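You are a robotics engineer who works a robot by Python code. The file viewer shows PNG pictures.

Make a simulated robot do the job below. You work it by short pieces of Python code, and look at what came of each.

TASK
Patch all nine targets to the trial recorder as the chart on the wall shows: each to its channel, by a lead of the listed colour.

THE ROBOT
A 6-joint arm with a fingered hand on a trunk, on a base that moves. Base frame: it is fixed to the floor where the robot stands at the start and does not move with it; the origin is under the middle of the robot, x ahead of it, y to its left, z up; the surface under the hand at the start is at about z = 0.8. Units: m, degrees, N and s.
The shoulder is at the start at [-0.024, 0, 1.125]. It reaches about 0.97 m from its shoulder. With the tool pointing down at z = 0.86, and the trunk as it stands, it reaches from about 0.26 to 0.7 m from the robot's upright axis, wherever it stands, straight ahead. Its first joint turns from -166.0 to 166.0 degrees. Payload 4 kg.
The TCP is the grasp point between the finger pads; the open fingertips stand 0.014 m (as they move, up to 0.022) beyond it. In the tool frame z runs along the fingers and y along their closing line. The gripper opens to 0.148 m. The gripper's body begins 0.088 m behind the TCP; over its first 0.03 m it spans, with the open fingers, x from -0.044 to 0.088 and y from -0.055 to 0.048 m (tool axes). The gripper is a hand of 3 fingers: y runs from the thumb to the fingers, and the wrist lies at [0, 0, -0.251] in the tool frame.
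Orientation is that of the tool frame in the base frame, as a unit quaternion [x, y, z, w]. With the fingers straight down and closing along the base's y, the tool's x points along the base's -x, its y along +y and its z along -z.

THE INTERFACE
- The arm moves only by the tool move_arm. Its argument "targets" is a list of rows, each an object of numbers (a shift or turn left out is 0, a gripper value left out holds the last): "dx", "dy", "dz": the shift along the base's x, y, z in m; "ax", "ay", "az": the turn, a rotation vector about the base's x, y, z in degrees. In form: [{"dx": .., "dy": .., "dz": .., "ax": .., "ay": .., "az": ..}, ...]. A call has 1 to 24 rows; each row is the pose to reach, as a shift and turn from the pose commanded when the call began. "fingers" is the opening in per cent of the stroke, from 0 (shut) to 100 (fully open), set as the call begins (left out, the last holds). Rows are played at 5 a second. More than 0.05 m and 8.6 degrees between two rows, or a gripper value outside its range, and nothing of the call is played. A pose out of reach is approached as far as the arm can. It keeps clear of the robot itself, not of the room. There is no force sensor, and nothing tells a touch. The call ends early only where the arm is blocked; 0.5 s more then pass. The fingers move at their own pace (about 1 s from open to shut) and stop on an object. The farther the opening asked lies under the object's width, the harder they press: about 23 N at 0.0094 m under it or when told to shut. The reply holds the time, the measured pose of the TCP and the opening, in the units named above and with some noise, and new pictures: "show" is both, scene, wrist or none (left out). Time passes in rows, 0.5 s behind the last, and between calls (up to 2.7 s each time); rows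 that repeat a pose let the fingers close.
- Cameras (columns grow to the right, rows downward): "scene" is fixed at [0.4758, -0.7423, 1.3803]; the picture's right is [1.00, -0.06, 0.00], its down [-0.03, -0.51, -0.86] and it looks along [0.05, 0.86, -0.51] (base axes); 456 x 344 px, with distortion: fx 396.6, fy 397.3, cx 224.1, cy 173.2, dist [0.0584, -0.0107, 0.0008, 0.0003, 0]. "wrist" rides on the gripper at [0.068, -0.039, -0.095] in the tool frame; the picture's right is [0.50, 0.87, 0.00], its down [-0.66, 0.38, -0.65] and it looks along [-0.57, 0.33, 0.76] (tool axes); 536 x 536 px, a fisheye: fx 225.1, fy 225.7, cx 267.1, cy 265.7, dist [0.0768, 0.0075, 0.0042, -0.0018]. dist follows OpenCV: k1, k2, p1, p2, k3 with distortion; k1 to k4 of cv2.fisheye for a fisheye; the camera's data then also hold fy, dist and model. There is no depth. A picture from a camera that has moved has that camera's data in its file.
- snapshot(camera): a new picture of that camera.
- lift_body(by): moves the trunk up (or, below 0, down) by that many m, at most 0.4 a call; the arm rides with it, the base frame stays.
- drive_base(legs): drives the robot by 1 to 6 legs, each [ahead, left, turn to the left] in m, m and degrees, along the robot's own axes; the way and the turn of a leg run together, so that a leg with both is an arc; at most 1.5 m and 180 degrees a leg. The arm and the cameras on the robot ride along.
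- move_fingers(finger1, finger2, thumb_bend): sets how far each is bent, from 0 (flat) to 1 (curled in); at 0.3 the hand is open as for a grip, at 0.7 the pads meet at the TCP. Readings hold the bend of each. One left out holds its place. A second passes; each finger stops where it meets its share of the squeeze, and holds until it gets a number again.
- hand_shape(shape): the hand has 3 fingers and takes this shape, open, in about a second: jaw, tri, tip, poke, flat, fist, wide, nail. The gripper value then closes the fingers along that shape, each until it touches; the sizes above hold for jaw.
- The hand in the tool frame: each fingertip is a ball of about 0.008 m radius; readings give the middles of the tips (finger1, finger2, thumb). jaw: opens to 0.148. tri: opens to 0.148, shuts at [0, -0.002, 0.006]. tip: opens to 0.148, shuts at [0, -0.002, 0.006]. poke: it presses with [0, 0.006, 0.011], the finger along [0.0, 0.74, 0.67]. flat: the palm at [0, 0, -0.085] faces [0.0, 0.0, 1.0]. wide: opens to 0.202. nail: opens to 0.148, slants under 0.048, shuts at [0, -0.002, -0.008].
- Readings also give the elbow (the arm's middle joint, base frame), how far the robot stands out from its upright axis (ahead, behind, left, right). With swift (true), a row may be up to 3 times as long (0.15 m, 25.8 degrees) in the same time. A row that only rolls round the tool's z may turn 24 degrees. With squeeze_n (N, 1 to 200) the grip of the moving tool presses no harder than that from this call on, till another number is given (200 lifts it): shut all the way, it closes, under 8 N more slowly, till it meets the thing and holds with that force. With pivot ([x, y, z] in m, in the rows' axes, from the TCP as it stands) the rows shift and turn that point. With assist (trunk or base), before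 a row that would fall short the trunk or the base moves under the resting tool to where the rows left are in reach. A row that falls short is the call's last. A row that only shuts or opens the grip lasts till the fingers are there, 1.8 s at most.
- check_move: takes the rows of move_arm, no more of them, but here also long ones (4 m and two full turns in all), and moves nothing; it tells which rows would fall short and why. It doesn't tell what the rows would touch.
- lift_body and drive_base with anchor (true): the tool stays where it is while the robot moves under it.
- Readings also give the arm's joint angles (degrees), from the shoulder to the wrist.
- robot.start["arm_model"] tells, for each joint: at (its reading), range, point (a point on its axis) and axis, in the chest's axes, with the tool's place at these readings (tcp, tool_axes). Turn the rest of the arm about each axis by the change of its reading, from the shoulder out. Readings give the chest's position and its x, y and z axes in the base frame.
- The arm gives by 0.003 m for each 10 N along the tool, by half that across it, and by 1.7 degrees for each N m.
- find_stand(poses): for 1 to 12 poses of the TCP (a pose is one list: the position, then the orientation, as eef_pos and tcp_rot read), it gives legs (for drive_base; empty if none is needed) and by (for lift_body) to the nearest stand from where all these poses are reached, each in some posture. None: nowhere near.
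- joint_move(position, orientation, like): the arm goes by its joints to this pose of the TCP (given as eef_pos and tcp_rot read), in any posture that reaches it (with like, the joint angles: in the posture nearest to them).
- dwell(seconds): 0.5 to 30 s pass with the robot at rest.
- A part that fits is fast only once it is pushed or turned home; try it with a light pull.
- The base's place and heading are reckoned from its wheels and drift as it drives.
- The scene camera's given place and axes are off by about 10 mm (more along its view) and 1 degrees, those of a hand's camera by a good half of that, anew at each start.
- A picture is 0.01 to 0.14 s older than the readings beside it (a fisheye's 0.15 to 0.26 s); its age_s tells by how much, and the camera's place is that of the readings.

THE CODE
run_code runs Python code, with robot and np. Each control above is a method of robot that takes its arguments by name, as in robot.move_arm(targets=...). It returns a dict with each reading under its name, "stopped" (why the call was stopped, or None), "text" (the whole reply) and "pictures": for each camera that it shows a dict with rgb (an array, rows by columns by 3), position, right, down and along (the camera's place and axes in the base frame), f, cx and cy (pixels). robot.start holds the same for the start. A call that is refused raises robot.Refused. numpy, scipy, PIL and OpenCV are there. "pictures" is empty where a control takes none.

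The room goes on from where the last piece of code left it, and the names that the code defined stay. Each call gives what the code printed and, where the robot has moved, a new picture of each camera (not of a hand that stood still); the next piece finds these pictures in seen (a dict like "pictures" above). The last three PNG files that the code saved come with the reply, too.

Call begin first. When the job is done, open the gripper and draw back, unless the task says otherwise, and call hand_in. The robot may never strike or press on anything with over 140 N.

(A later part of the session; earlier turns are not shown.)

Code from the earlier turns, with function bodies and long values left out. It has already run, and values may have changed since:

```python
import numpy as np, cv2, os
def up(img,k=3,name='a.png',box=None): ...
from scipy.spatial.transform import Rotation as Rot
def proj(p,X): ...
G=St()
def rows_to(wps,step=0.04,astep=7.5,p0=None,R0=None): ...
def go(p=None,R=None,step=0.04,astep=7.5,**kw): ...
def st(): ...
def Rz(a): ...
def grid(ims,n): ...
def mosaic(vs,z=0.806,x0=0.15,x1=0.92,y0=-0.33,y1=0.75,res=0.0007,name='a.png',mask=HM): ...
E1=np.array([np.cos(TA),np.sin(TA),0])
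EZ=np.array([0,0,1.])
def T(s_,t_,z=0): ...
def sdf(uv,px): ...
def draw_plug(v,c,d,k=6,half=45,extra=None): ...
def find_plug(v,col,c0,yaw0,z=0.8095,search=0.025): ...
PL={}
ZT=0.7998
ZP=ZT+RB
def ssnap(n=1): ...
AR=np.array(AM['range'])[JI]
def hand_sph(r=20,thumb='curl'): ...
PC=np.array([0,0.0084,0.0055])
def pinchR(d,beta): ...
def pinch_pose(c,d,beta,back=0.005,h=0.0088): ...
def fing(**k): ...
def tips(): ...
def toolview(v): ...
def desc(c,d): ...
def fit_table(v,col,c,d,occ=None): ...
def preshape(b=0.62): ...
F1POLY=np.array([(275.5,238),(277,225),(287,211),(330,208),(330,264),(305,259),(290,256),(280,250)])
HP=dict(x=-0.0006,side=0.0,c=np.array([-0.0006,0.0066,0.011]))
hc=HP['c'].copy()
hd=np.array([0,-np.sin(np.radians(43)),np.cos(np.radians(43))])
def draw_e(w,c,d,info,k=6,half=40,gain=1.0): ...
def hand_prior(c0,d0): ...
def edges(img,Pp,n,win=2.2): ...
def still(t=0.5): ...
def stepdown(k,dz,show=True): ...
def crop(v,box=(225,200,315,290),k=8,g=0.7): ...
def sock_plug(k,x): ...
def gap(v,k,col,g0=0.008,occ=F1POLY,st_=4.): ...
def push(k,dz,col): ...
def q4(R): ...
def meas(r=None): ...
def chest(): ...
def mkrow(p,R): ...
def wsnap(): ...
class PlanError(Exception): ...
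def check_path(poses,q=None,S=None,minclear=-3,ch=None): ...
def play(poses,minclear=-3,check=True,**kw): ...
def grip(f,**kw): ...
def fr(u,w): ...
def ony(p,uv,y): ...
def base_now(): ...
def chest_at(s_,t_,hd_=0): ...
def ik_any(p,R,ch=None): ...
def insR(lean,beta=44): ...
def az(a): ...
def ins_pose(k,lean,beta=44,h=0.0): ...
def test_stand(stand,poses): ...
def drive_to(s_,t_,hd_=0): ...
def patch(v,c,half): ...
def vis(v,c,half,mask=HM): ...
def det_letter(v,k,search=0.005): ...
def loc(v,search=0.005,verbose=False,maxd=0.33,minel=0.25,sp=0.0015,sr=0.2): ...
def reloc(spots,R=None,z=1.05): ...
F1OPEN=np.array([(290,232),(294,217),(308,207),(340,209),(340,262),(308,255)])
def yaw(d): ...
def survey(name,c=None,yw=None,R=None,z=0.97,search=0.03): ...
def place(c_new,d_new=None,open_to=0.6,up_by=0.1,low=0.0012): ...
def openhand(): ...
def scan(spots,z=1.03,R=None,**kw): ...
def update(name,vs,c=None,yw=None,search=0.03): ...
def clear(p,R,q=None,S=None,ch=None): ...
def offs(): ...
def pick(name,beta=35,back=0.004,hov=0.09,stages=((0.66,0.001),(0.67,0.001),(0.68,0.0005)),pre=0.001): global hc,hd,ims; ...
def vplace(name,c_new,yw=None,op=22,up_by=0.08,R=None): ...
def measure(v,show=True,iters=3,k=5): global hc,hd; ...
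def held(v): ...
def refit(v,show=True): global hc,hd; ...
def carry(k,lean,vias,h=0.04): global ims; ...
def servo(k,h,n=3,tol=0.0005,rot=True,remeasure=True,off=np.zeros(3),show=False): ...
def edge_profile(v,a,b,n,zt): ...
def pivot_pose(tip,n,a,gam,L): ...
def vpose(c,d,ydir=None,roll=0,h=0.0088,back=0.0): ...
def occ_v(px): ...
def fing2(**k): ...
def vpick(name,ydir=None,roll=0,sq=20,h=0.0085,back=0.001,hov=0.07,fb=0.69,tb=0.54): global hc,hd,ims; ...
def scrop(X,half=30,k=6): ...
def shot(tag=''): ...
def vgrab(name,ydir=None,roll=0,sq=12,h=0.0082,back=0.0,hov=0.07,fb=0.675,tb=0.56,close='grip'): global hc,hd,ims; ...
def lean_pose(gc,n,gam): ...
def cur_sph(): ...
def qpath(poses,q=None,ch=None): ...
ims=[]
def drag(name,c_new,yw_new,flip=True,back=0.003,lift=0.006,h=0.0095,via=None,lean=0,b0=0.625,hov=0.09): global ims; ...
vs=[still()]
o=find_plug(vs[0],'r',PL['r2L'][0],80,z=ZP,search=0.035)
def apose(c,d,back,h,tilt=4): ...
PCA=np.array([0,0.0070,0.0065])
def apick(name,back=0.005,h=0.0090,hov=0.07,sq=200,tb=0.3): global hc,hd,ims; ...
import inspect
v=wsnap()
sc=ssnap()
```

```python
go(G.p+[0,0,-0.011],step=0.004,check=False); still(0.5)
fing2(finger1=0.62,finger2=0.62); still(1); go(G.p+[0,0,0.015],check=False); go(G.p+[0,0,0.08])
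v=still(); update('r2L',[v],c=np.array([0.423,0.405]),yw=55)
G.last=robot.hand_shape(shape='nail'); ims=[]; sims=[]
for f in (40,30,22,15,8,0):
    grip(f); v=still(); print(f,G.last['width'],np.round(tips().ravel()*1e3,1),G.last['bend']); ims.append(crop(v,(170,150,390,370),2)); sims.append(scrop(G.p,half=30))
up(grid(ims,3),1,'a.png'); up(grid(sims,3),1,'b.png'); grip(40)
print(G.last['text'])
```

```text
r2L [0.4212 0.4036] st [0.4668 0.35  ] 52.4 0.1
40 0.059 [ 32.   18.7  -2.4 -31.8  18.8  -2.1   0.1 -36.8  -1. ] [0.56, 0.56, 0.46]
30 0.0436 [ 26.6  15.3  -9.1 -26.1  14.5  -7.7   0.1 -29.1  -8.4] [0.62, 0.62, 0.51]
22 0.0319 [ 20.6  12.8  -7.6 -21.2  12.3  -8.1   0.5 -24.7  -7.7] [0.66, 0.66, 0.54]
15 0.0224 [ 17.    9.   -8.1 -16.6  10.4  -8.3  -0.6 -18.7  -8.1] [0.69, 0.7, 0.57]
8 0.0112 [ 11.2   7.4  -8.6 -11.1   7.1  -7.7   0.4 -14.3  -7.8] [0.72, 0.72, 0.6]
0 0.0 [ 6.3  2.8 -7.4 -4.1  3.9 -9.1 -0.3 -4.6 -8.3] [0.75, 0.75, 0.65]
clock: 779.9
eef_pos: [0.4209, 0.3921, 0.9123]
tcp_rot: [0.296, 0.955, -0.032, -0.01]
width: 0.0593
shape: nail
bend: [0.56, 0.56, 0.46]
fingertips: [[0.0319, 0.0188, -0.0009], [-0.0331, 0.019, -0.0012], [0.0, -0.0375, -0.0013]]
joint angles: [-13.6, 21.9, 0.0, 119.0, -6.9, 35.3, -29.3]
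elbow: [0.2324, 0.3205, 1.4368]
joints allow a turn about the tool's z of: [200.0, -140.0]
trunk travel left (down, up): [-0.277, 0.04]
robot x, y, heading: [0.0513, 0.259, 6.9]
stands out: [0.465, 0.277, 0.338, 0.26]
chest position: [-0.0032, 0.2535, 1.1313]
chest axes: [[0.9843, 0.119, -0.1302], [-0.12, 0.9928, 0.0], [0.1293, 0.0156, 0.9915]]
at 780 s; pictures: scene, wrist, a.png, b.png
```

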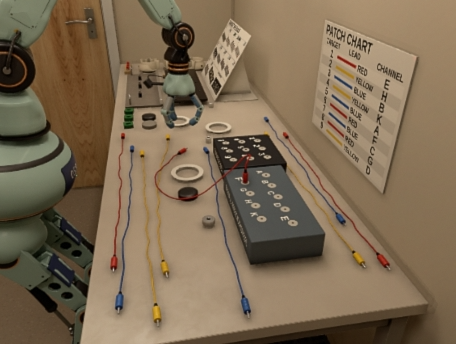

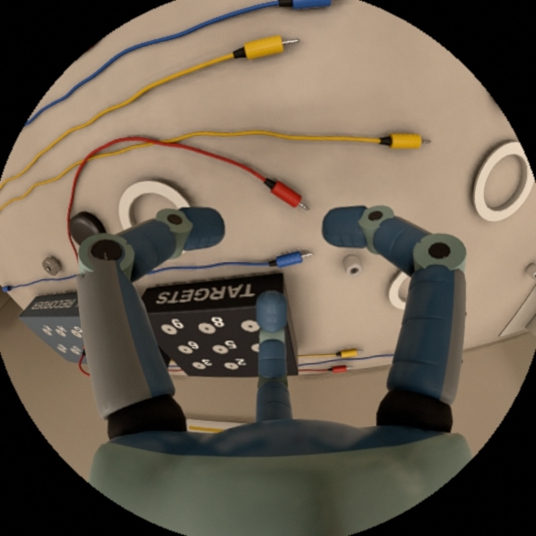

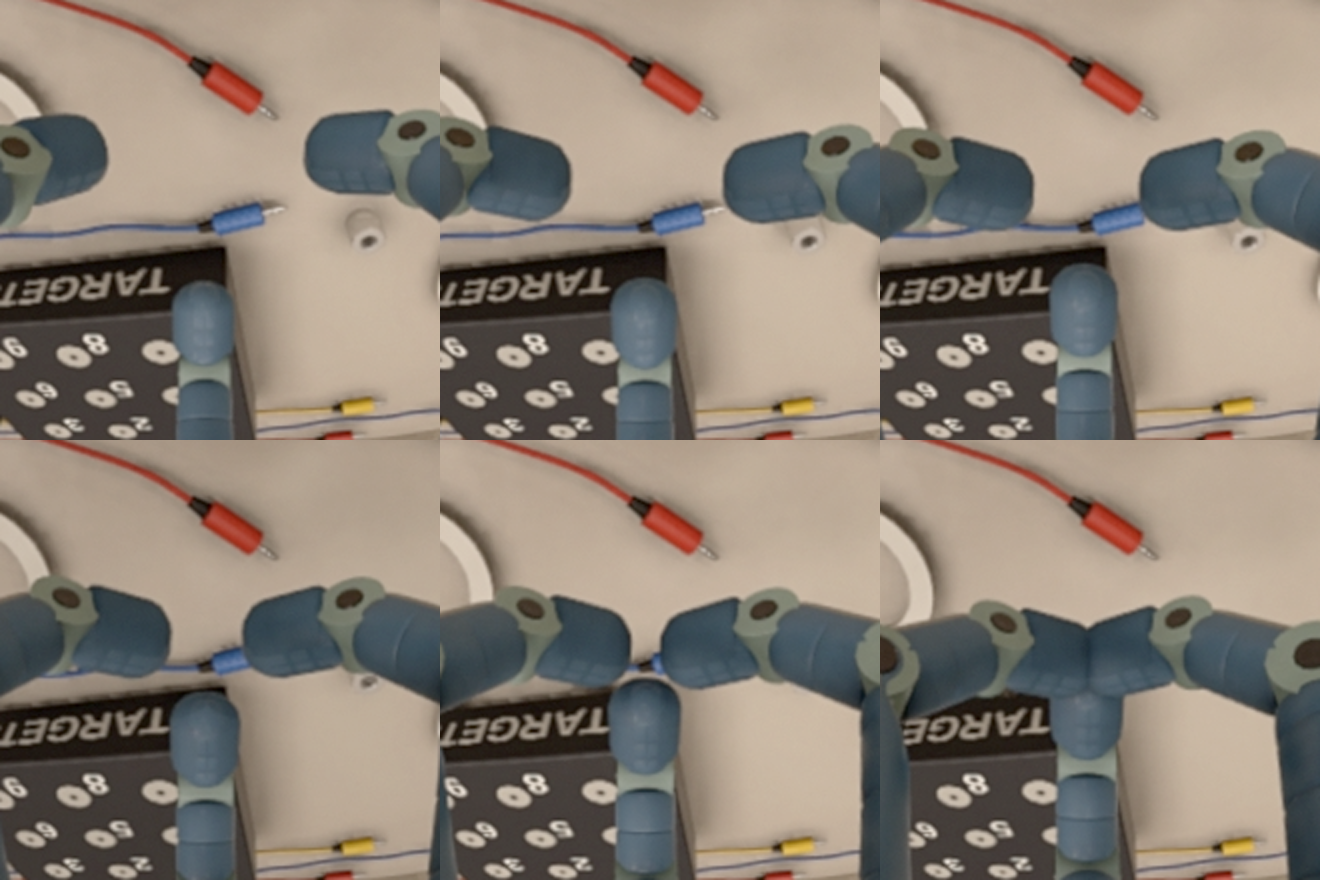

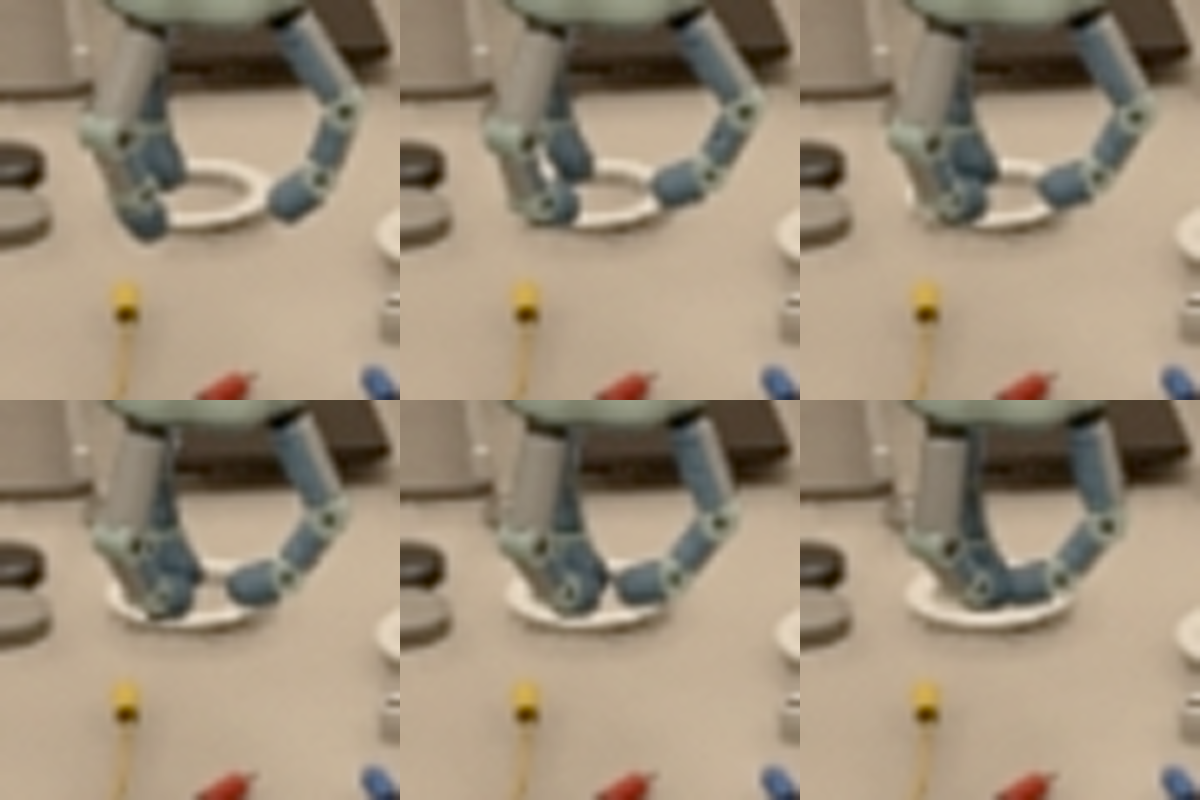

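```python
G.last=robot.hand_shape(shape='tip'); grip(30)
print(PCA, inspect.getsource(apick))
def rr():
    t=tips(); return np.round(np.hypot(t[:,0],t[:,1])*1e3,1),np.round(t[:,2]*1e3,1)
for f in (20,14,10,6,10,14):
    grip(f); still(); print('grip',f,G.last['width'],*rr(),G.last['bend'])
grip(40)
for b,tb in ((0.6,0.4),(0.62,0.5),(0.64,0.54),(0.65,0.57),(0.66,0.6),(0.67,0.62),(0.66,0.6),(0.65,0.57),(0.64,0.54)):
    fing(finger1=b,finger2=b,thumb_bend=tb); print(b,tb,*rr(),G.last['bend'],np.round(tips()[:,:2].ravel()*1e3,1))
fing2(finger1=0.6,finger2=0.6,thumb_bend=0.3); print(*rr())
```

```text
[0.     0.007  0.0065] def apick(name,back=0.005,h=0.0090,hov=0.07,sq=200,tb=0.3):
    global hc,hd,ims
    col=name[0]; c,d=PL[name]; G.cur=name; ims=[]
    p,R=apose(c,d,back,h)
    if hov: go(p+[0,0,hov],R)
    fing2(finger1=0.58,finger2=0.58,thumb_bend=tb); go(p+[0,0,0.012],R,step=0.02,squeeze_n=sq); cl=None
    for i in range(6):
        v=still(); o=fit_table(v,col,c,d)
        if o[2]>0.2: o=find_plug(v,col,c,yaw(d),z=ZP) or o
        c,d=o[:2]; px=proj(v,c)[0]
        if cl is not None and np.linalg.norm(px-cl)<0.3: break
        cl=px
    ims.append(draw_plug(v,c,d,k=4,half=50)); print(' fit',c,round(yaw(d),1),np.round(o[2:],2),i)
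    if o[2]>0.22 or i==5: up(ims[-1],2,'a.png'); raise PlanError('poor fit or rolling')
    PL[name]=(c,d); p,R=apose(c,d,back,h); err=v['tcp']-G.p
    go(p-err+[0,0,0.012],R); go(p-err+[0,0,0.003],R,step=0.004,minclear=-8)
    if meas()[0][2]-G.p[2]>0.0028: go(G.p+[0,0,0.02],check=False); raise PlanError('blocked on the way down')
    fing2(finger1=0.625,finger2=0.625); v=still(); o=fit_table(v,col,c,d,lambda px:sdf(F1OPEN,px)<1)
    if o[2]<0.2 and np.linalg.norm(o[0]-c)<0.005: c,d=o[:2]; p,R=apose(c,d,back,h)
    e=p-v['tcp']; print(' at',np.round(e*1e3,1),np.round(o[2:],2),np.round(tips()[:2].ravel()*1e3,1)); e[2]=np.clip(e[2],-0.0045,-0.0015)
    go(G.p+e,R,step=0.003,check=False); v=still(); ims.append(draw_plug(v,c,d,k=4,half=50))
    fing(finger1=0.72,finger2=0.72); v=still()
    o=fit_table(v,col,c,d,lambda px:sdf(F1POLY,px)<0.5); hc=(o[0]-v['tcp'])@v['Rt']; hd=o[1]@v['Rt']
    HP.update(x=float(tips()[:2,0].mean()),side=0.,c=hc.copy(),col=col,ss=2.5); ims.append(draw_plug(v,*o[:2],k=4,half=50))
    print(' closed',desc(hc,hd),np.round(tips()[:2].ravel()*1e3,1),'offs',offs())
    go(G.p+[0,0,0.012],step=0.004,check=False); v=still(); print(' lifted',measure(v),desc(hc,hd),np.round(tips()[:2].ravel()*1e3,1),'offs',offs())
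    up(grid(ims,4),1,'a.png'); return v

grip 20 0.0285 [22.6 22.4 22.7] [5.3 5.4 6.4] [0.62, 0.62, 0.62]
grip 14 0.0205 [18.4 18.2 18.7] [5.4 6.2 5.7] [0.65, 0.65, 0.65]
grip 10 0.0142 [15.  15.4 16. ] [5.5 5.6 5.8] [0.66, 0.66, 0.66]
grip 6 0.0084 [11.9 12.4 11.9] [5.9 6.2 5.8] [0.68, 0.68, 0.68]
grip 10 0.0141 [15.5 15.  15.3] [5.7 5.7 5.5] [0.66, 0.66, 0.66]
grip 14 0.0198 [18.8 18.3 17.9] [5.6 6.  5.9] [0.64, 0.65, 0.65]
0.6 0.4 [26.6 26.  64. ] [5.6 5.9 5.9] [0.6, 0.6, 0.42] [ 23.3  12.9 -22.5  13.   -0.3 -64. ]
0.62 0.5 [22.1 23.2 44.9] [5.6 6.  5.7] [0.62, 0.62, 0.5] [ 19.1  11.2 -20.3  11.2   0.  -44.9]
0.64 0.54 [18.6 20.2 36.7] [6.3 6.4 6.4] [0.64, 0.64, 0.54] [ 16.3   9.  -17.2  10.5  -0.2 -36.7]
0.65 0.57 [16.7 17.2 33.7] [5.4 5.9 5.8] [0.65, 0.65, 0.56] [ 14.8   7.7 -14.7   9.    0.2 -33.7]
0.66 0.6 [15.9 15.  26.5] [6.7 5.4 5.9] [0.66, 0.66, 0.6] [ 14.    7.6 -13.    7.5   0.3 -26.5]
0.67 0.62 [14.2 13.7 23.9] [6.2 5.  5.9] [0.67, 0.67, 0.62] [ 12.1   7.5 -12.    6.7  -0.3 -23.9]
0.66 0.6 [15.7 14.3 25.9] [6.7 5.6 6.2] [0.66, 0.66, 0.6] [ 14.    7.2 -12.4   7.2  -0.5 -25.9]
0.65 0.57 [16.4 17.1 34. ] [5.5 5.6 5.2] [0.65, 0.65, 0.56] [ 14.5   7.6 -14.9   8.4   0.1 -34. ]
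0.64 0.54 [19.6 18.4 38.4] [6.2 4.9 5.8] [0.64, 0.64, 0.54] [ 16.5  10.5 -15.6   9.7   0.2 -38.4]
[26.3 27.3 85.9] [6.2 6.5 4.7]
at 803 s; pictures: scene, wrist
```

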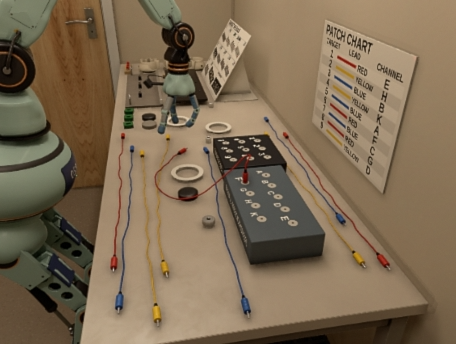

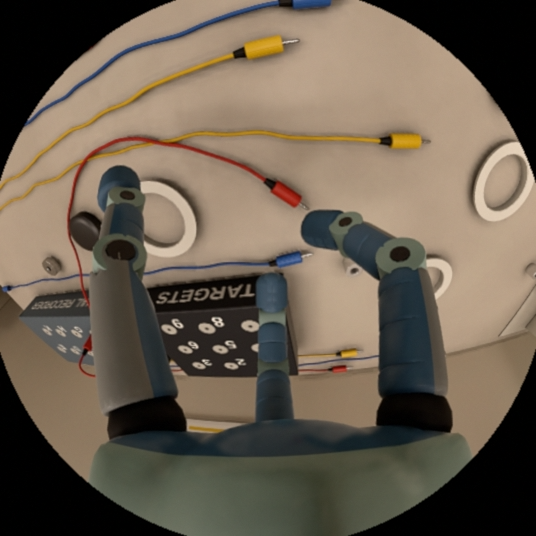

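```python
def apick(name,back=0.005,h=0.0088,hov=0.07,sq=200,tb=0.3,lift=0.012,tilt=4):
    global hc,hd,ims
    col=name[0]; c,d=PL[name]; G.cur=name; ims=[]
    p,R=apose(c,d,back,h,tilt)
    if hov: go(p+[0,0,hov],R)
    fing2(finger1=0.58,finger2=0.58,thumb_bend=tb); go(p+[0,0,0.014],R,step=0.02,squeeze_n=sq); cl=None
    for i in range(6):
        v=still(); o=fit_table(v,col,c,d)
        if o[2]>0.2: o=find_plug(v,col,c,yaw(d),z=ZP) or o
        c,d=o[:2]; px=proj(v,c)[0]
        if cl is not None and np.linalg.norm(px-cl)<0.3: break
        cl=px
    ims.append(draw_plug(v,c,d,k=4,half=50)); print(' fit',c,round(yaw(d),1),np.round(o[2:],2),i)
    if o[2]>0.22 or i==5: up(ims[-1],2,'a.png'); raise PlanError('poor fit or rolling')
    PL[name]=(c,d); p,R=apose(c,d,back,h,tilt); err=v['tcp']-G.p
    go(p-err+[0,0,0.014],R); go(p-err+[0,0,0.002],R,step=0.004,minclear=-8)
    if meas()[0][2]-G.p[2]-err[2]>0.0025: go(G.p+[0,0,0.02],check=False); raise PlanError('blocked on the way down')
    v=still(); o=fit_table(v,col,c,d)
    if o[2]<0.2 and np.linalg.norm(o[0]-c)<0.005: c,d=o[:2]; p,R=apose(c,d,back,h,tilt)
    e=p-v['tcp']; print(' at',np.round(e*1e3,1),np.round(o[2:],2),np.round(tips()[:2].ravel()*1e3,1)); e[2]=np.clip(e[2],-0.0035,-0.001)
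    go(G.p+e,R,step=0.003,check=False); ims.append(draw_plug(still(),c,d,k=4,half=50))
    for b in (0.63,0.66):
        fing(finger1=b,finger2=b); v=wsnap(); print('  ',b,np.round(tips()[:2].ravel()*1e3,1)); ims.append(draw_plug(v,c,d,k=4,half=50))
    fing(finger1=0.72,finger2=0.72); v=still()
    o=fit_table(v,col,c,d,lambda px:sdf(F1POLY,px)<0.5); hc=(o[0]-v['tcp'])@v['Rt']; hd=o[1]@v['Rt']
    HP.update(x=float(tips()[:2,0].mean()),side=0.,c=hc.copy(),col=col,ss=2.5); ims.append(draw_plug(v,*o[:2],k=4,half=50))
    print(' closed',desc(hc,hd),np.round(tips()[:2].ravel()*1e3,1),'offs',offs())
    go(G.p+[0,0,lift],step=0.004,check=False); v=still(); ims.append(draw_plug(toolview(v),hc,hd,k=4,half=50)); print(' lifted',np.round(tips()[:2].ravel()*1e3,1))
    up(grid(ims,3),1,'a.png'); return v
v=apick('r2L')
```

```text
fit [0.4215 0.4054 0.8063] 52.0 [0.11 0.24] 1
 at [-0.5 -0.  -1.3] [0.11 0.25] [ 26.7  16.    6.4 -28.3  15.5   5.8]
   0.63 [ 17.8  11.5   6.9 -21.4  12.1   6.5]
   0.66 [ 14.1   6.5   5.4 -10.9   6.7   7. ]
 closed c [1.2 8.5 8.8] tip [-1.6 36.3  6.9] beta -93.8 side -5.7 [ 13.1   6.7   8.  -11.6   4.4   6.7] offs (np.float64(-1.6), np.float64(2.8))
 lifted [ 13.1   6.7   8.  -11.6   4.4   6.7]
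at 815 s; pictures: scene, wrist, a.png
```

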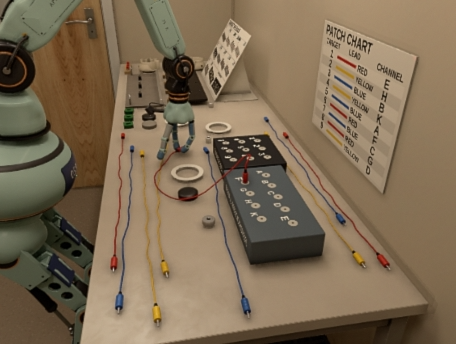

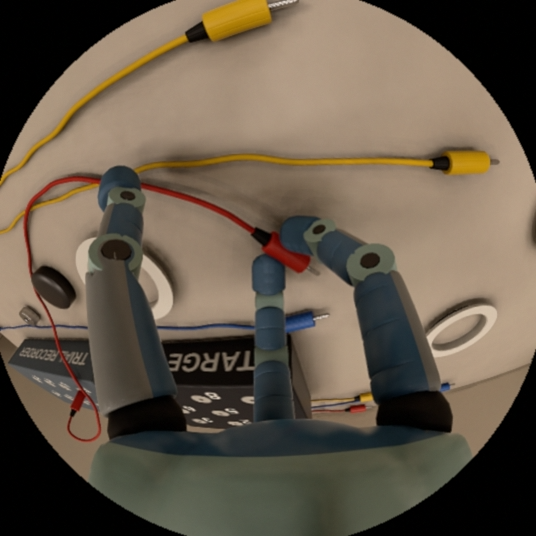

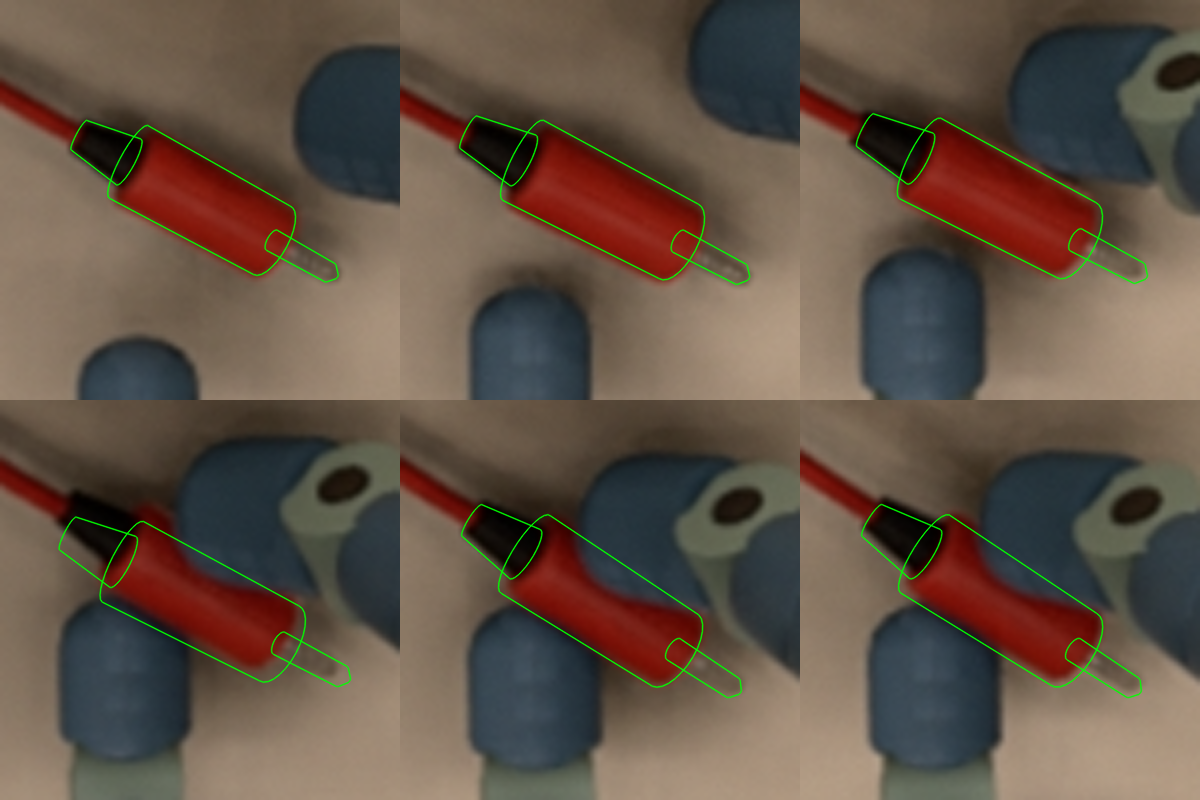

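```python
def handR(n,gam):
    g=np.radians(gam); y=n*np.cos(g)-EZ*np.sin(g); z=-EZ*np.cos(g)-n*np.sin(g); return np.array([np.cross(y,z),y,z]).T
def wall_pose(W,n,a,gam,below,extra=0.0):
    """W: point on the top edge of the face; n: into the face; a: the plug's pitch"""
    L,e,m=G.L,G.e,G.m; ca,sa=np.cos(np.radians(a)),np.sin(np.radians(a))
    u=max((L-0.0018)*ca+0.0018,(L-0.014)*ca+0.0065*sa)-e*sa+extra
    pin=W-n*u+EZ*(-below+L*sa+e*ca); R=handR(n,gam); return pin-R@m,R
def set_phi(phi,side=0):
    global hc,hd
    f=np.radians(phi); hd=np.array([np.sin(np.radians(side)),np.sin(f),np.cos(f)]); hd/=np.linalg.norm(hd); un=np.array([0,-np.cos(f),np.sin(f)])
    hc=G.m+hd*(G.L-0.028)+un*G.e
o=offs(); G.e=abs(o[0])*1e-3; G.L=0.028+o[1]*1e-3; G.m=tips()[:2].mean(0); print(G.e,G.L,G.m)
W=T(0.565,0.305,0.8542); n=E1; G.ign=('targ','tgt','target')
print(clear(*wall_pose(W,n,28,32,0.024,0.008)))
print(clear(*wall_pose(W,n,88,0,0.018)))
p1,R1=wall_pose(W,n,28,32,0.024,0.02)
print(qpath(rows_to([(p1,R1),wall_pose(W,n,88,0,0.018)],0.02,10)).round(1))
```

```text
0.0016 0.0308 [0.0008 0.0056 0.0074]
{'tar': (3, 16), 'b2L': (26, 9), 'table': (49, 7), 'c2': (55, 19)}
{'tar': (6, 9), 'table': (78, 7), 'c2': (85, 19), 'c3': (90, 9)}
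[[-12.1  34.9 113.4  -7.1  33.  -19.4   0. ]
 [-10.9  37.3 107.1  -5.1  41.7 -15.1   0. ]
 [ -9.5  40.  100.7  -3.3  50.1 -10.7   0. ]
 [ -8.   43.   94.   -1.6  58.4  -6.1   0. ]
 [ -6.4  46.4  87.2   0.2  66.5  -1.3   0. ]
 [ -4.6  49.9  80.1   2.   74.4   3.8   0. ]
 [ -4.8  45.   86.5   1.6  65.    4.1   0. ]
 [ -5.   40.6  92.7   0.9  55.2   4.6   0. ]
 [ -5.3  36.6  98.7   0.1  45.2   5.4   0. ]
 [ -5.6  33.1 104.5  -1.3  34.9   6.7   0. ]]
at 815 s; pictures: none, as the robot has not moved
```

```python
G.ign=(); ims=[]; sims=[]
def shot(tag='',half=50,k=4,model=True):
    v=still(); ims.append(draw_plug(toolview(v),hc,hd,k=k,half=half) if model else crop(v,(222,190,322,290),4)); sims.append(scrop(G.p,half=25)); print(tag,np.round(tips().ravel()*1e3,1),G.last['bend'],'err',np.round((v['tcp']-G.p)*1e3,1)); return v
go(G.p+[0,0,0.015],step=0.008); go(p1,R1,step=0.008,astep=4); v=shot('at wall-20'); loc(v,verbose=True)
go(*wall_pose(W,n,28,32,0.024,0.002),step=0.005); v=shot('touch')
def seg_(a0,a1):
    out=[]
    for a in np.arange(a0,a1+0.1,4)[1:]:
        f=(a-28)/60; out.append(wall_pose(W,n,a,32*(1-f),0.024-0.006*f))
    return out
play(seg_(28,48),minclear=-4); set_phi(90-48+32*(1-20/60)); v=shot('48')
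up(grid(ims+sims,3),1,'a.png')
```

```text
at wall-20 [ 13.1   6.7   8.  -11.6   4.4   6.7  -0.3 -85.4   4.3] [0.66, 0.67, 0.3] err [-0.   0.4 -0.8]
loc 8'8'5'1 [-0.1 -0.1  0.9] [-0.07  0.05 -0.07] 0.37
touch [ 13.1   6.7   8.  -11.6   4.4   6.7  -0.3 -85.4   4.3] [0.66, 0.67, 0.3] err [0.4 0.3 0.7]
48 [  7.3   4.6   5.9  -4.1  -0.2   5.   -0.3 -85.4   4.3] [0.7, 0.72, 0.3] err [-1.5 -0.6 -0.2]
at 823 s; pictures: scene, wrist, a.png
```

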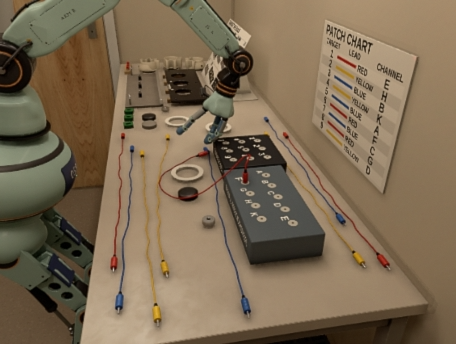

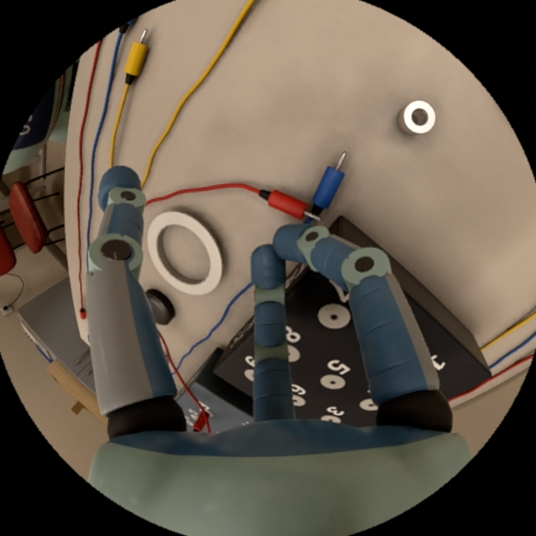

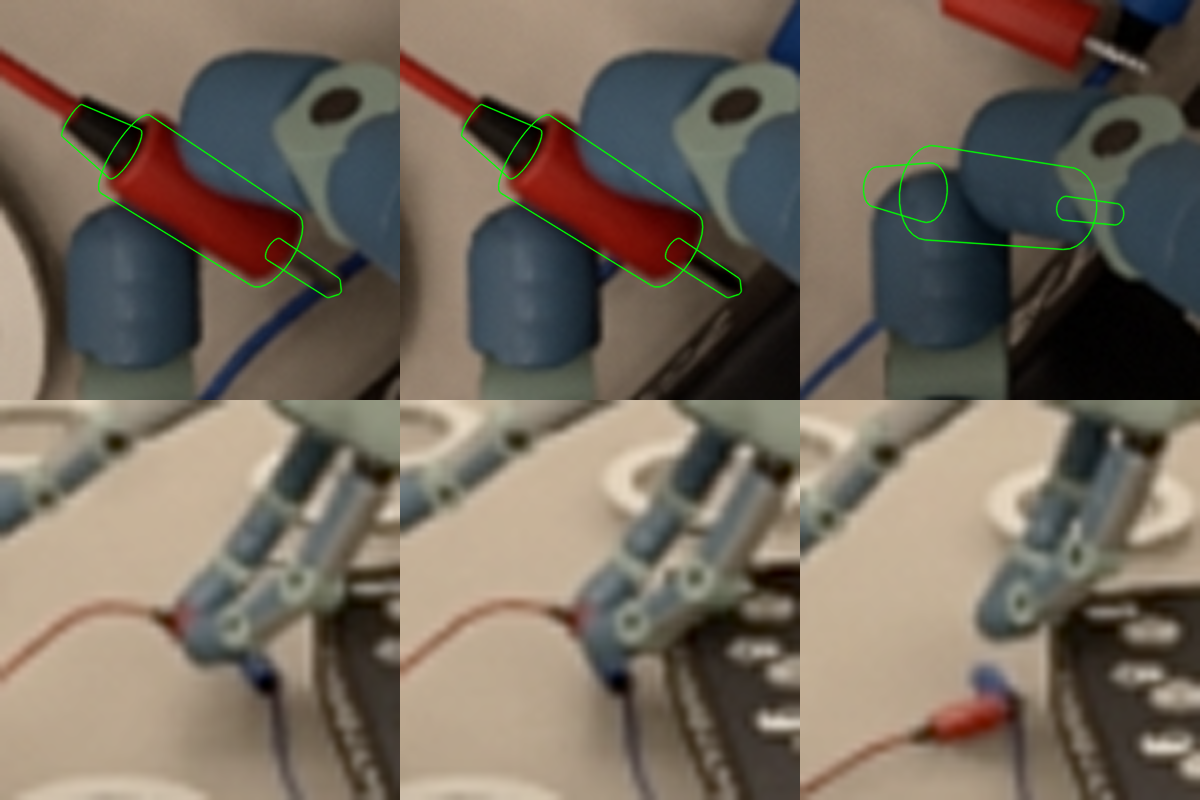

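```python
go(G.p-E1*0.04+[0,0,0.05]); Rv=handR(az(60),0); go(T(0.48,0.30,0.97),Rv); openhand(); v=loc(still(),verbose=True)
update('r2L',[v],c=T(0.52,0.305),yw=7); update('b2L',[v])
vs=[v]+scan([(0.46,0.12),(0.46,-0.05)],z=1.03)
mosaic(vs,0.806,0.2,0.9,-0.3,0.65,0.0008,'a.png'); st()
```

```text
loc 9'98'87'74'4 [ 1.2  1.3 -0.2] [ 0.13  0.01 -0.03] 0.08
r2L [0.4893 0.3776] st [0.5312 0.3159] 21.7 0.18
b2L [0.5004 0.4053] st [0.5456 0.3422] 107.4 0.11
t 831.7 pos [0.4632, 0.0027, 1.0303] err mm [-1.3  0.5 -0.1] deg [ 0.09 -0.14  0.16] w 0.1481 bend [0.3, 0.3, 0.3] q [38.8, 20.2, 0.0, 98.5, 5.9, 55.6, -101.9]
at 832 s; pictures: scene, wrist, a.png
```

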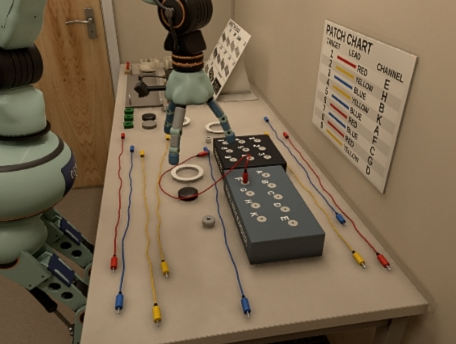

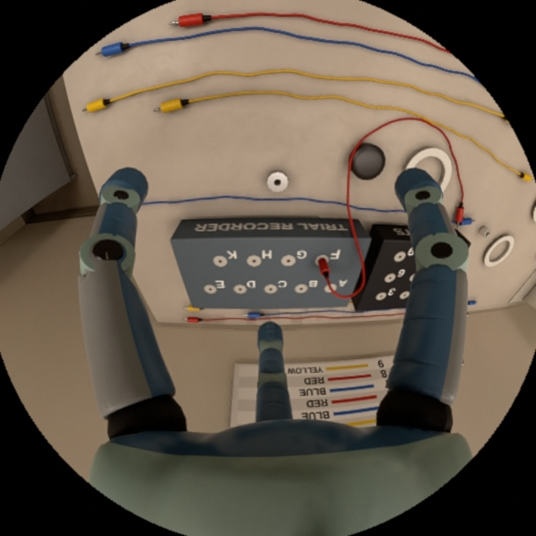

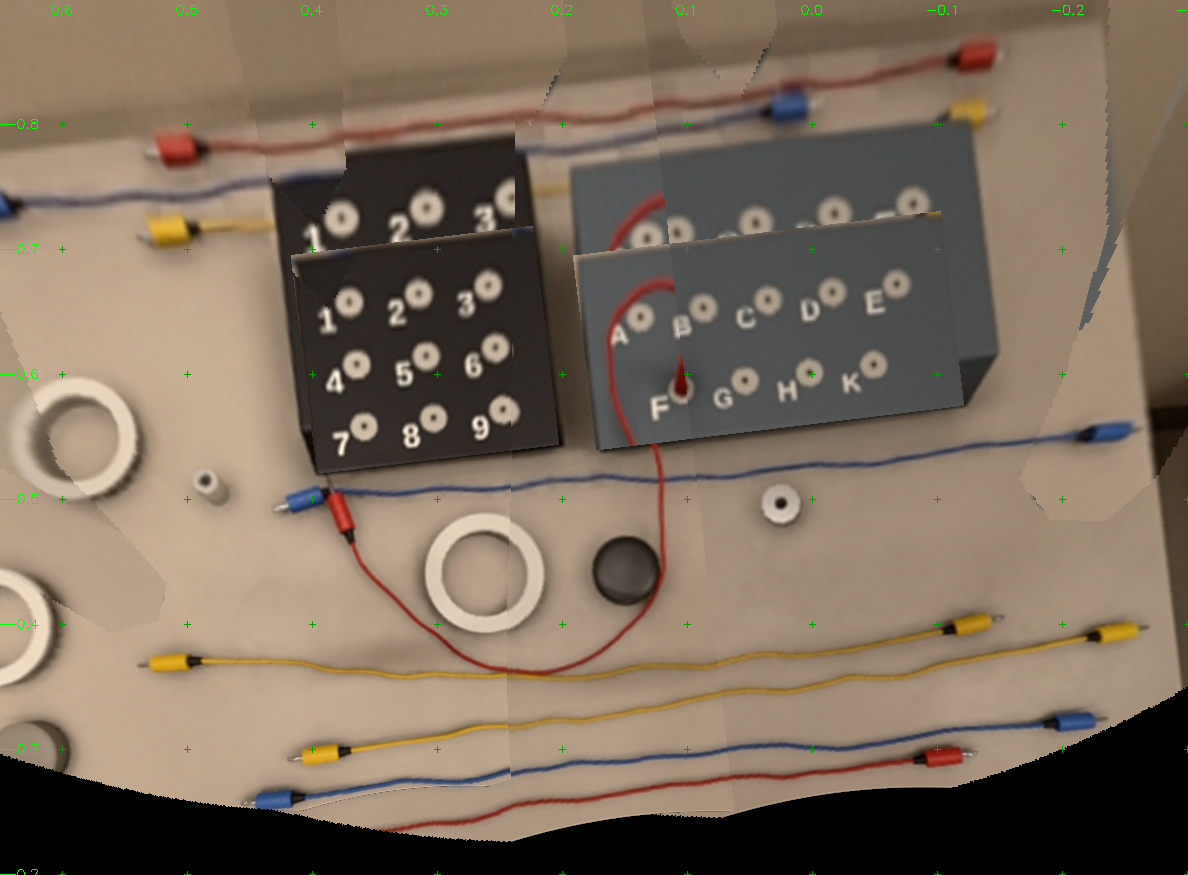

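```python
print(AR.T)
c,d=PL['r2L']; G.cur='r2L'
for b in (37,42,47):
    p,R=pinch_pose(c,d,b,0.004); q,e=ik_any(p,R); print(b,np.round(q),round(e,4),clear(p,R,q,hand_sph(20,'curl')))
for a in (90,70,50,30):
    p,R=ins_pose('6',az(a),44); q,e=ik_any(p,R); print(a,np.round(q),round(e,4),clear(p,R,q,hand_sph(20,'curl')))
```

```text
[[-164.  -84.    2. -164. -115. -172.]
 [ 164.  118.  147.  164.  115.  172.]]
37 [ -2.  47. 140. -11. -67. 172.] 0.0229 {'c2': (2, 4), 'table': (6, 17), 'b2L': (10, 19), 'tar': (26, 9)}
42 [ -2.  43. 139. -11. -57. 172.] 0.0273 {'c2': (5, 4), 'table': (7, 7), 'b2L': (10, 19), 'tar': (26, 9)}
47 [ -3.  40. 137. -10. -48. 172.] 0.0318 {'c2': (8, 4), 'table': (9, 7), 'b2L': (11, 19), 'tar': (26, 9)}
90 [-10.  51.  79. -51.  64. 132.] 0.0 {'tar': (23, 9), 'rec': (64, 9), 'table': (85, 24), 'wall': (126, 43)}
70 [ -8.  60.  58. -39.  81. 134.] 0.0 {'tar': (23, 9), 'rec': (58, 9), 'table': (85, 24), 'wall': (91, 43)}
50 [ -5.  74.  28. -31. 103. 137.] 0.0 {'tar': (23, 9), 'wall': (44, 40), 'rec': (54, 9), 'table': (85, 24)}
30 [ -1.  77.  22. -20. 109. 150.] 0.0273 {'wall': (3, 40), 'tar': (23, 9), 'rec': (50, 9), 'table': (85, 24)}
at 832 s; pictures: none, as the robot has not moved
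```

```python
def aplace(name,c_new,yw,lift=0.008,via=None,up_by=0.07):
    v=still(); err=v['tcp']-G.p; dw=G.R@hd; Rn=Rz(yw-yaw(dw))@G.R; pn=np.r_[c_new[:2],ZP]-Rn@hc-err
    if via is not None: go(G.p+via,step=0.008)
    go(pn+[0,0,lift],Rn,step=0.008,astep=4); go(pn+[0,0,0.0003],step=0.003,check=False); still(0.5)
    fing2(finger1=0.635,finger2=0.635); still(1.5); fing2(finger1=0.6,finger2=0.6)
    go(G.p+[0,0,0.015],check=False); go(G.p+[0,0,up_by]); dn=Rn@hd; PL[name]=(np.r_[c_new[:2],ZP],np.r_[dn[:2],0]/np.linalg.norm(dn[:2]))
v=apick('r2L',back=0.004,lift=0.008)
aplace('r2L',T(0.475,0.375),72,via=-E1*0.025)
v=still(); update('r2L',[v])
c,d=PL['r2L']
for b in (37,42):
    p,R=pinch_pose(c,d,b,0.004); q,e=ik_any(p,R); print(b,np.round(q),round(e,4),clear(p,R,q,hand_sph(20,'curl')))
st()
```

```text
Traceback (most recent call last):
  File "code84", line 6, in apick
    fing2(finger1=0.58,finger2=0.58,thumb_bend=tb); go(p+[0,0,0.014],R,step=0.02,squeeze_n=sq); cl=None
                                                    ~~^^^^^^^^^^^^^^^^^^^^^^^^^^^^^^^^^^^^^^^^
  File "code3", line 37, in go
    return play(rows_to([(p,R)],step,astep),**kw)
  File "code40", line 35, in play
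    if check: check_path(poses,minclear=minclear)
              ~~~~~~~~~~^^^^^^^^^^^^^^^^^^^^^^^^^
  File "code40", line 32, in check_path
    if worst[0]<minclear: raise PlanError('clearance %s'%(worst,))
                          ^^^^^^^^^^^^^^^^^^^^^^^^^^^^^^^^^^^^^^^^
PlanError: clearance (-4, 'tar', 15, 2)
at 836 s; pictures: scene, wrist
```

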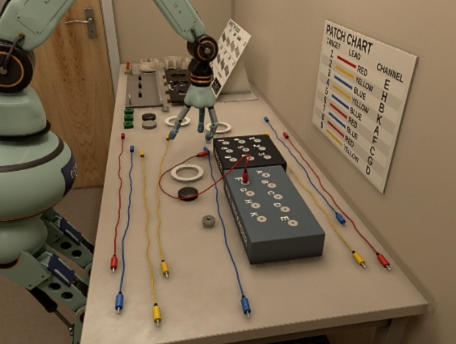

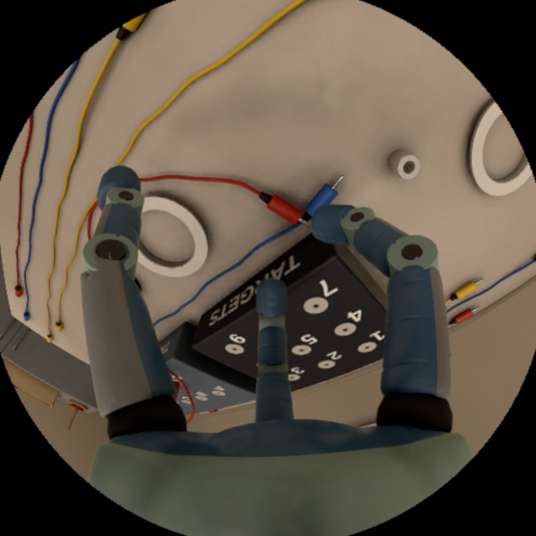

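```python
preshape(0.58)
v=apick('r2L',back=0.004,lift=0.008,tilt=-14,tb=1.0)
aplace('r2L',T(0.475,0.375),72,via=-E1*0.025)
v=still(); update('r2L',[v])
c,d=PL['r2L']
for b in (37,42):
    p,R=pinch_pose(c,d,b,0.004); q,e=ik_any(p,R); print(b,np.round(q),round(e,4),clear(p,R,q,hand_sph(20,'curl')))
st()
```

```text
fit [0.4879 0.3764 0.8063] 17.2 [0.24 0.65] 1
Traceback (most recent call last):
  File "code90", line 2, in <module>
    v=apick('r2L',back=0.004,lift=0.008,tilt=-14,tb=1.0)
  File "code84", line 14, in apick
    if o[2]>0.22 or i==5: up(ims[-1],2,'a.png'); raise PlanError('poor fit or rolling')
                                                 ^^^^^^^^^^^^^^^^^^^^^^^^^^^^^^^^^^^^^^
PlanError: poor fit or rolling
at 844 s; pictures: scene, wrist, a.png
```

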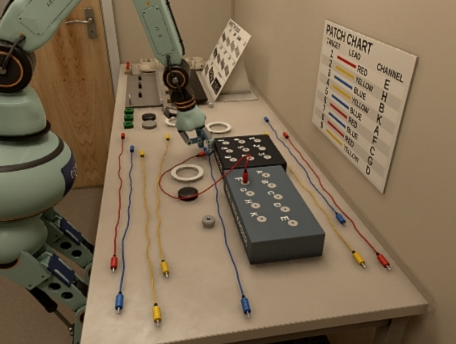

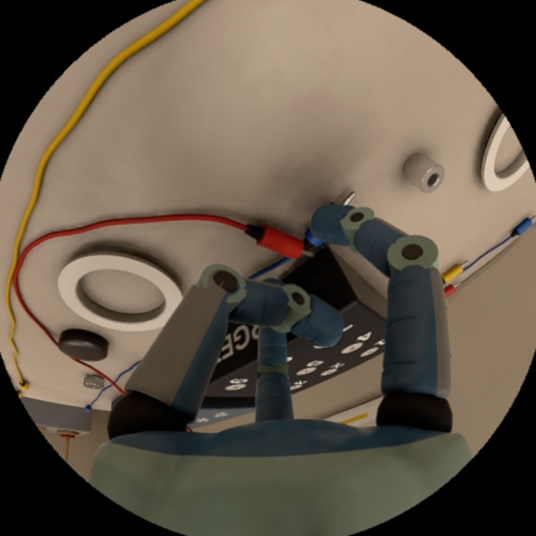

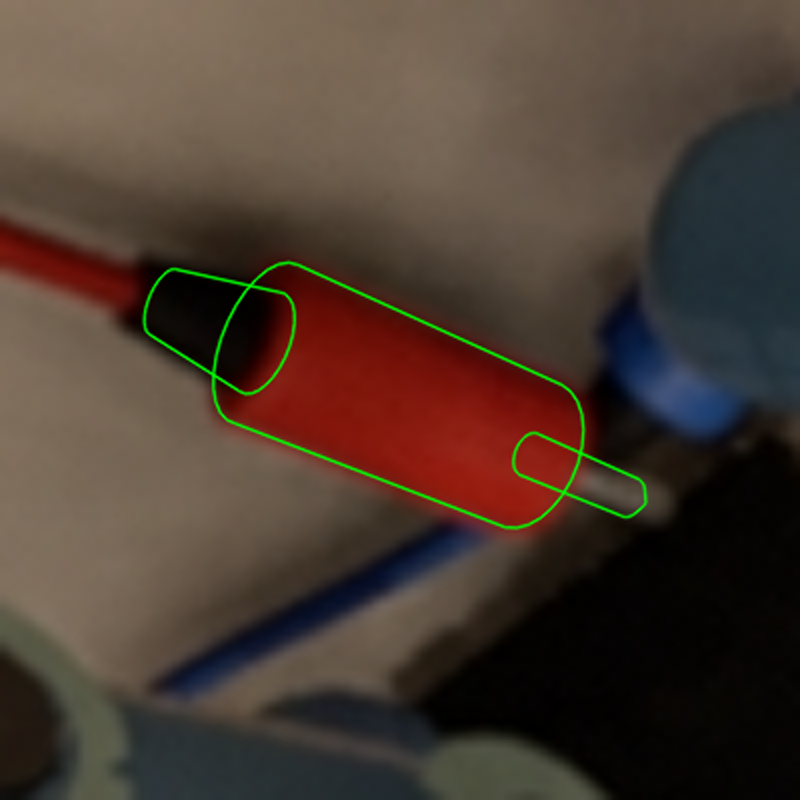

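```python
src=inspect.getsource(apick).replace("tilt=4):","tilt=4,thr=0.22):").replace("if o[2]>0.22 or i==5","if o[2]>thr or i==5")
import linecache
def redefine(src,tag=[0]):
    tag[0]+=1; fn='redef%d'%tag[0]; linecache.cache[fn]=(len(src),None,src.splitlines(True),fn); exec(compile(src,fn,'exec'),globals())
redefine(src)
v=apick('r2L',back=0.004,lift=0.008,tilt=-14,tb=1.0,hov=0,thr=0.3)
aplace('r2L',T(0.475,0.375),72,via=-E1*0.025)
v=still(); update('r2L',[v])
c,d=PL['r2L']
for b in (37,42):
    p,R=pinch_pose(c,d,b,0.004); q,e=ik_any(p,R); print(b,np.round(q),round(e,4),clear(p,R,q,hand_sph(20,'curl')))
st()
```

```text
fit [0.488  0.3765 0.8063] 17.2 [0.24 0.66] 1
 at [-0.5  0.1 -1.6] [0.26 0.75] [ 27.7  15.4   6.2 -27.9  16.6   6.5]
   0.63 [ 18.   10.8   6.2 -18.7  10.2   5.8]
   0.66 [ 14.2   7.4   6.  -13.5   7.1   5.6]
 closed c [-0.6  3.7 10.7] tip [-1.9 30.8 17.5] beta -76.0 side -2.7 [ 12.1   6.5   8.6 -13.4   5.8   7.9] offs (np.float64(-3.0), np.float64(-1.8))
 lifted [ 13.1   6.2   8.1 -12.6   4.5   8.2]
Traceback (most recent call last):
  File "code89", line 4, in aplace
    go(pn+[0,0,lift],Rn,step=0.008,astep=4); go(pn+[0,0,0.0003],step=0.003,check=False); still(0.5)
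    ~~^^^^^^^^^^^^^^^^^^^^^^^^^^^^^^^^^^^^^
  File "code3", line 37, in go
    return play(rows_to([(p,R)],step,astep),**kw)
  File "code40", line 35, in play
    if check: check_path(poses,minclear=minclear)
              ~~~~~~~~~~^^^^^^^^^^^^^^^^^^^^^^^^^
  File "code40", line 27, in check_path
    if np.abs(q1-q).max()>35: raise PlanError('joint jump row %d %s -> %s'%(i,np.round(q),np.round(q1)))
                              ^^^^^^^^^^^^^^^^^^^^^^^^^^^^^^^^^^^^^^^^^^^^^^^^^^^^^^^^^^^^^^^^^^^^^^^^^^
PlanError: joint jump row 0 [ -7.  32. 127.   6.  -0.  -9.] -> [ -7.  32. 128. -52.  -1.  45.]
at 856 s; pictures: scene, wrist, a.png
```

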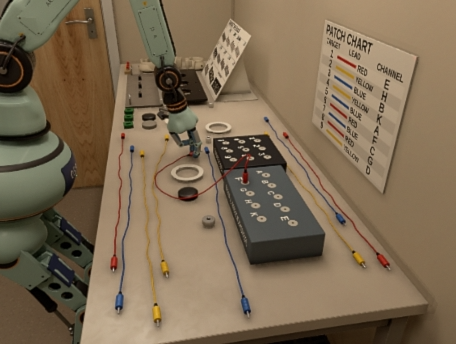

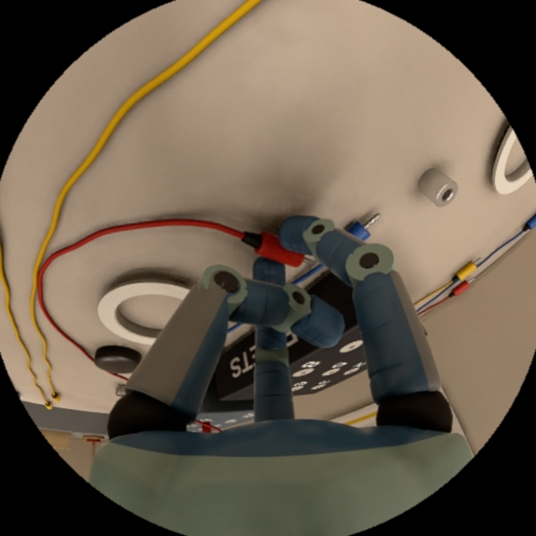

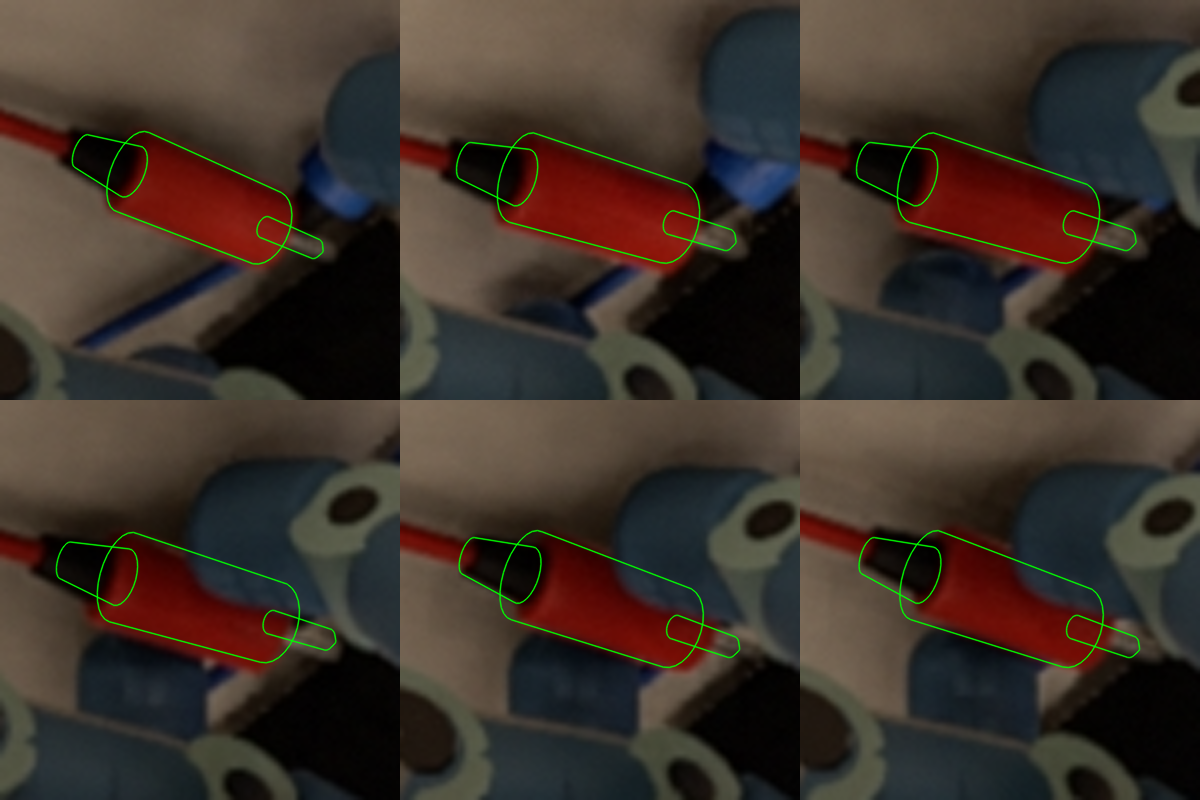

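```python
R0=G.R.copy(); go(G.p+[0,0,0.01],Rot.from_rotvec(-R0[:,0]*np.radians(14)*np.sign(np.cross(R0[:,2],-EZ)@(-R0[:,0]))).as_matrix()@R0,step=0.005,astep=3); st(); print(G.R[:,2])
dw=R0@hd; Rn=Rz(72-yaw(dw))@R0; pn=np.r_[T(0.475,0.375)[:2],ZP]-Rn@hc
Rm=Rz(72-yaw(dw))@G.R
go(pn+[0,0,0.018],Rm,step=0.008,astep=4); go(pn+[0,0,0.008],Rn,step=0.005,astep=3); st()
aplace('r2L',T(0.475,0.375),72)
v=still(); update('r2L',[v])
c,d=PL['r2L']
for b in (37,42):
    p,R=pinch_pose(c,d,b,0.004); q,e=ik_any(p,R); print(b,np.round(q),round(e,4),clear(p,R,q,hand_sph(20,'curl')))
st()
```

```text
t 857.4 pos [0.4557, 0.3662, 0.8335] err mm [-0.1 -0.   1.5] deg [-0.14 -0.18  0.31] w 0.0385 bend [0.66, 0.66, 1.0] q [-7.6, 33.1, 0.0, 116.5, -3.1, 22.9, 0.0]
[-0. -0. -1.]
t 862.2 pos [0.4263, 0.4201, 0.8247] err mm [-0.7 -0.1  0.5] deg [-0.1  -0.05 -0.06] w 0.0385 bend [0.66, 0.66, 1.0] q [-8.5, 32.4, 0.0, 124.7, 53.2, 13.5, -111.1]
r2L [0.4253 0.43  ] st [0.4739 0.3757] 68.1 0.11
37 [ 10.  46. 132. 113.  56.  -6.] 0.0 {'table': (6, 17), 'c2': (36, 30), 'b2L': (42, 8), 'y1L': (54, 13)}
42 [  7.  43. 133. 114.  50.  -4.] 0.0 {'table': (7, 7), 'c2': (42, 2), 'b2L': (42, 8), 'y1L': (56, 14)}
t 870.1 pos [0.4259, 0.4189, 0.9006] err mm [-1.6 -0.8  0.1] deg [-0.1  -0.05 -0.06] w 0.0371 bend [0.6, 0.6, 1.0] q [-8.6, 21.3, 0.0, 125.4, 30.8, 21.4, -87.6]
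at 870 s; pictures: scene, wrist
```

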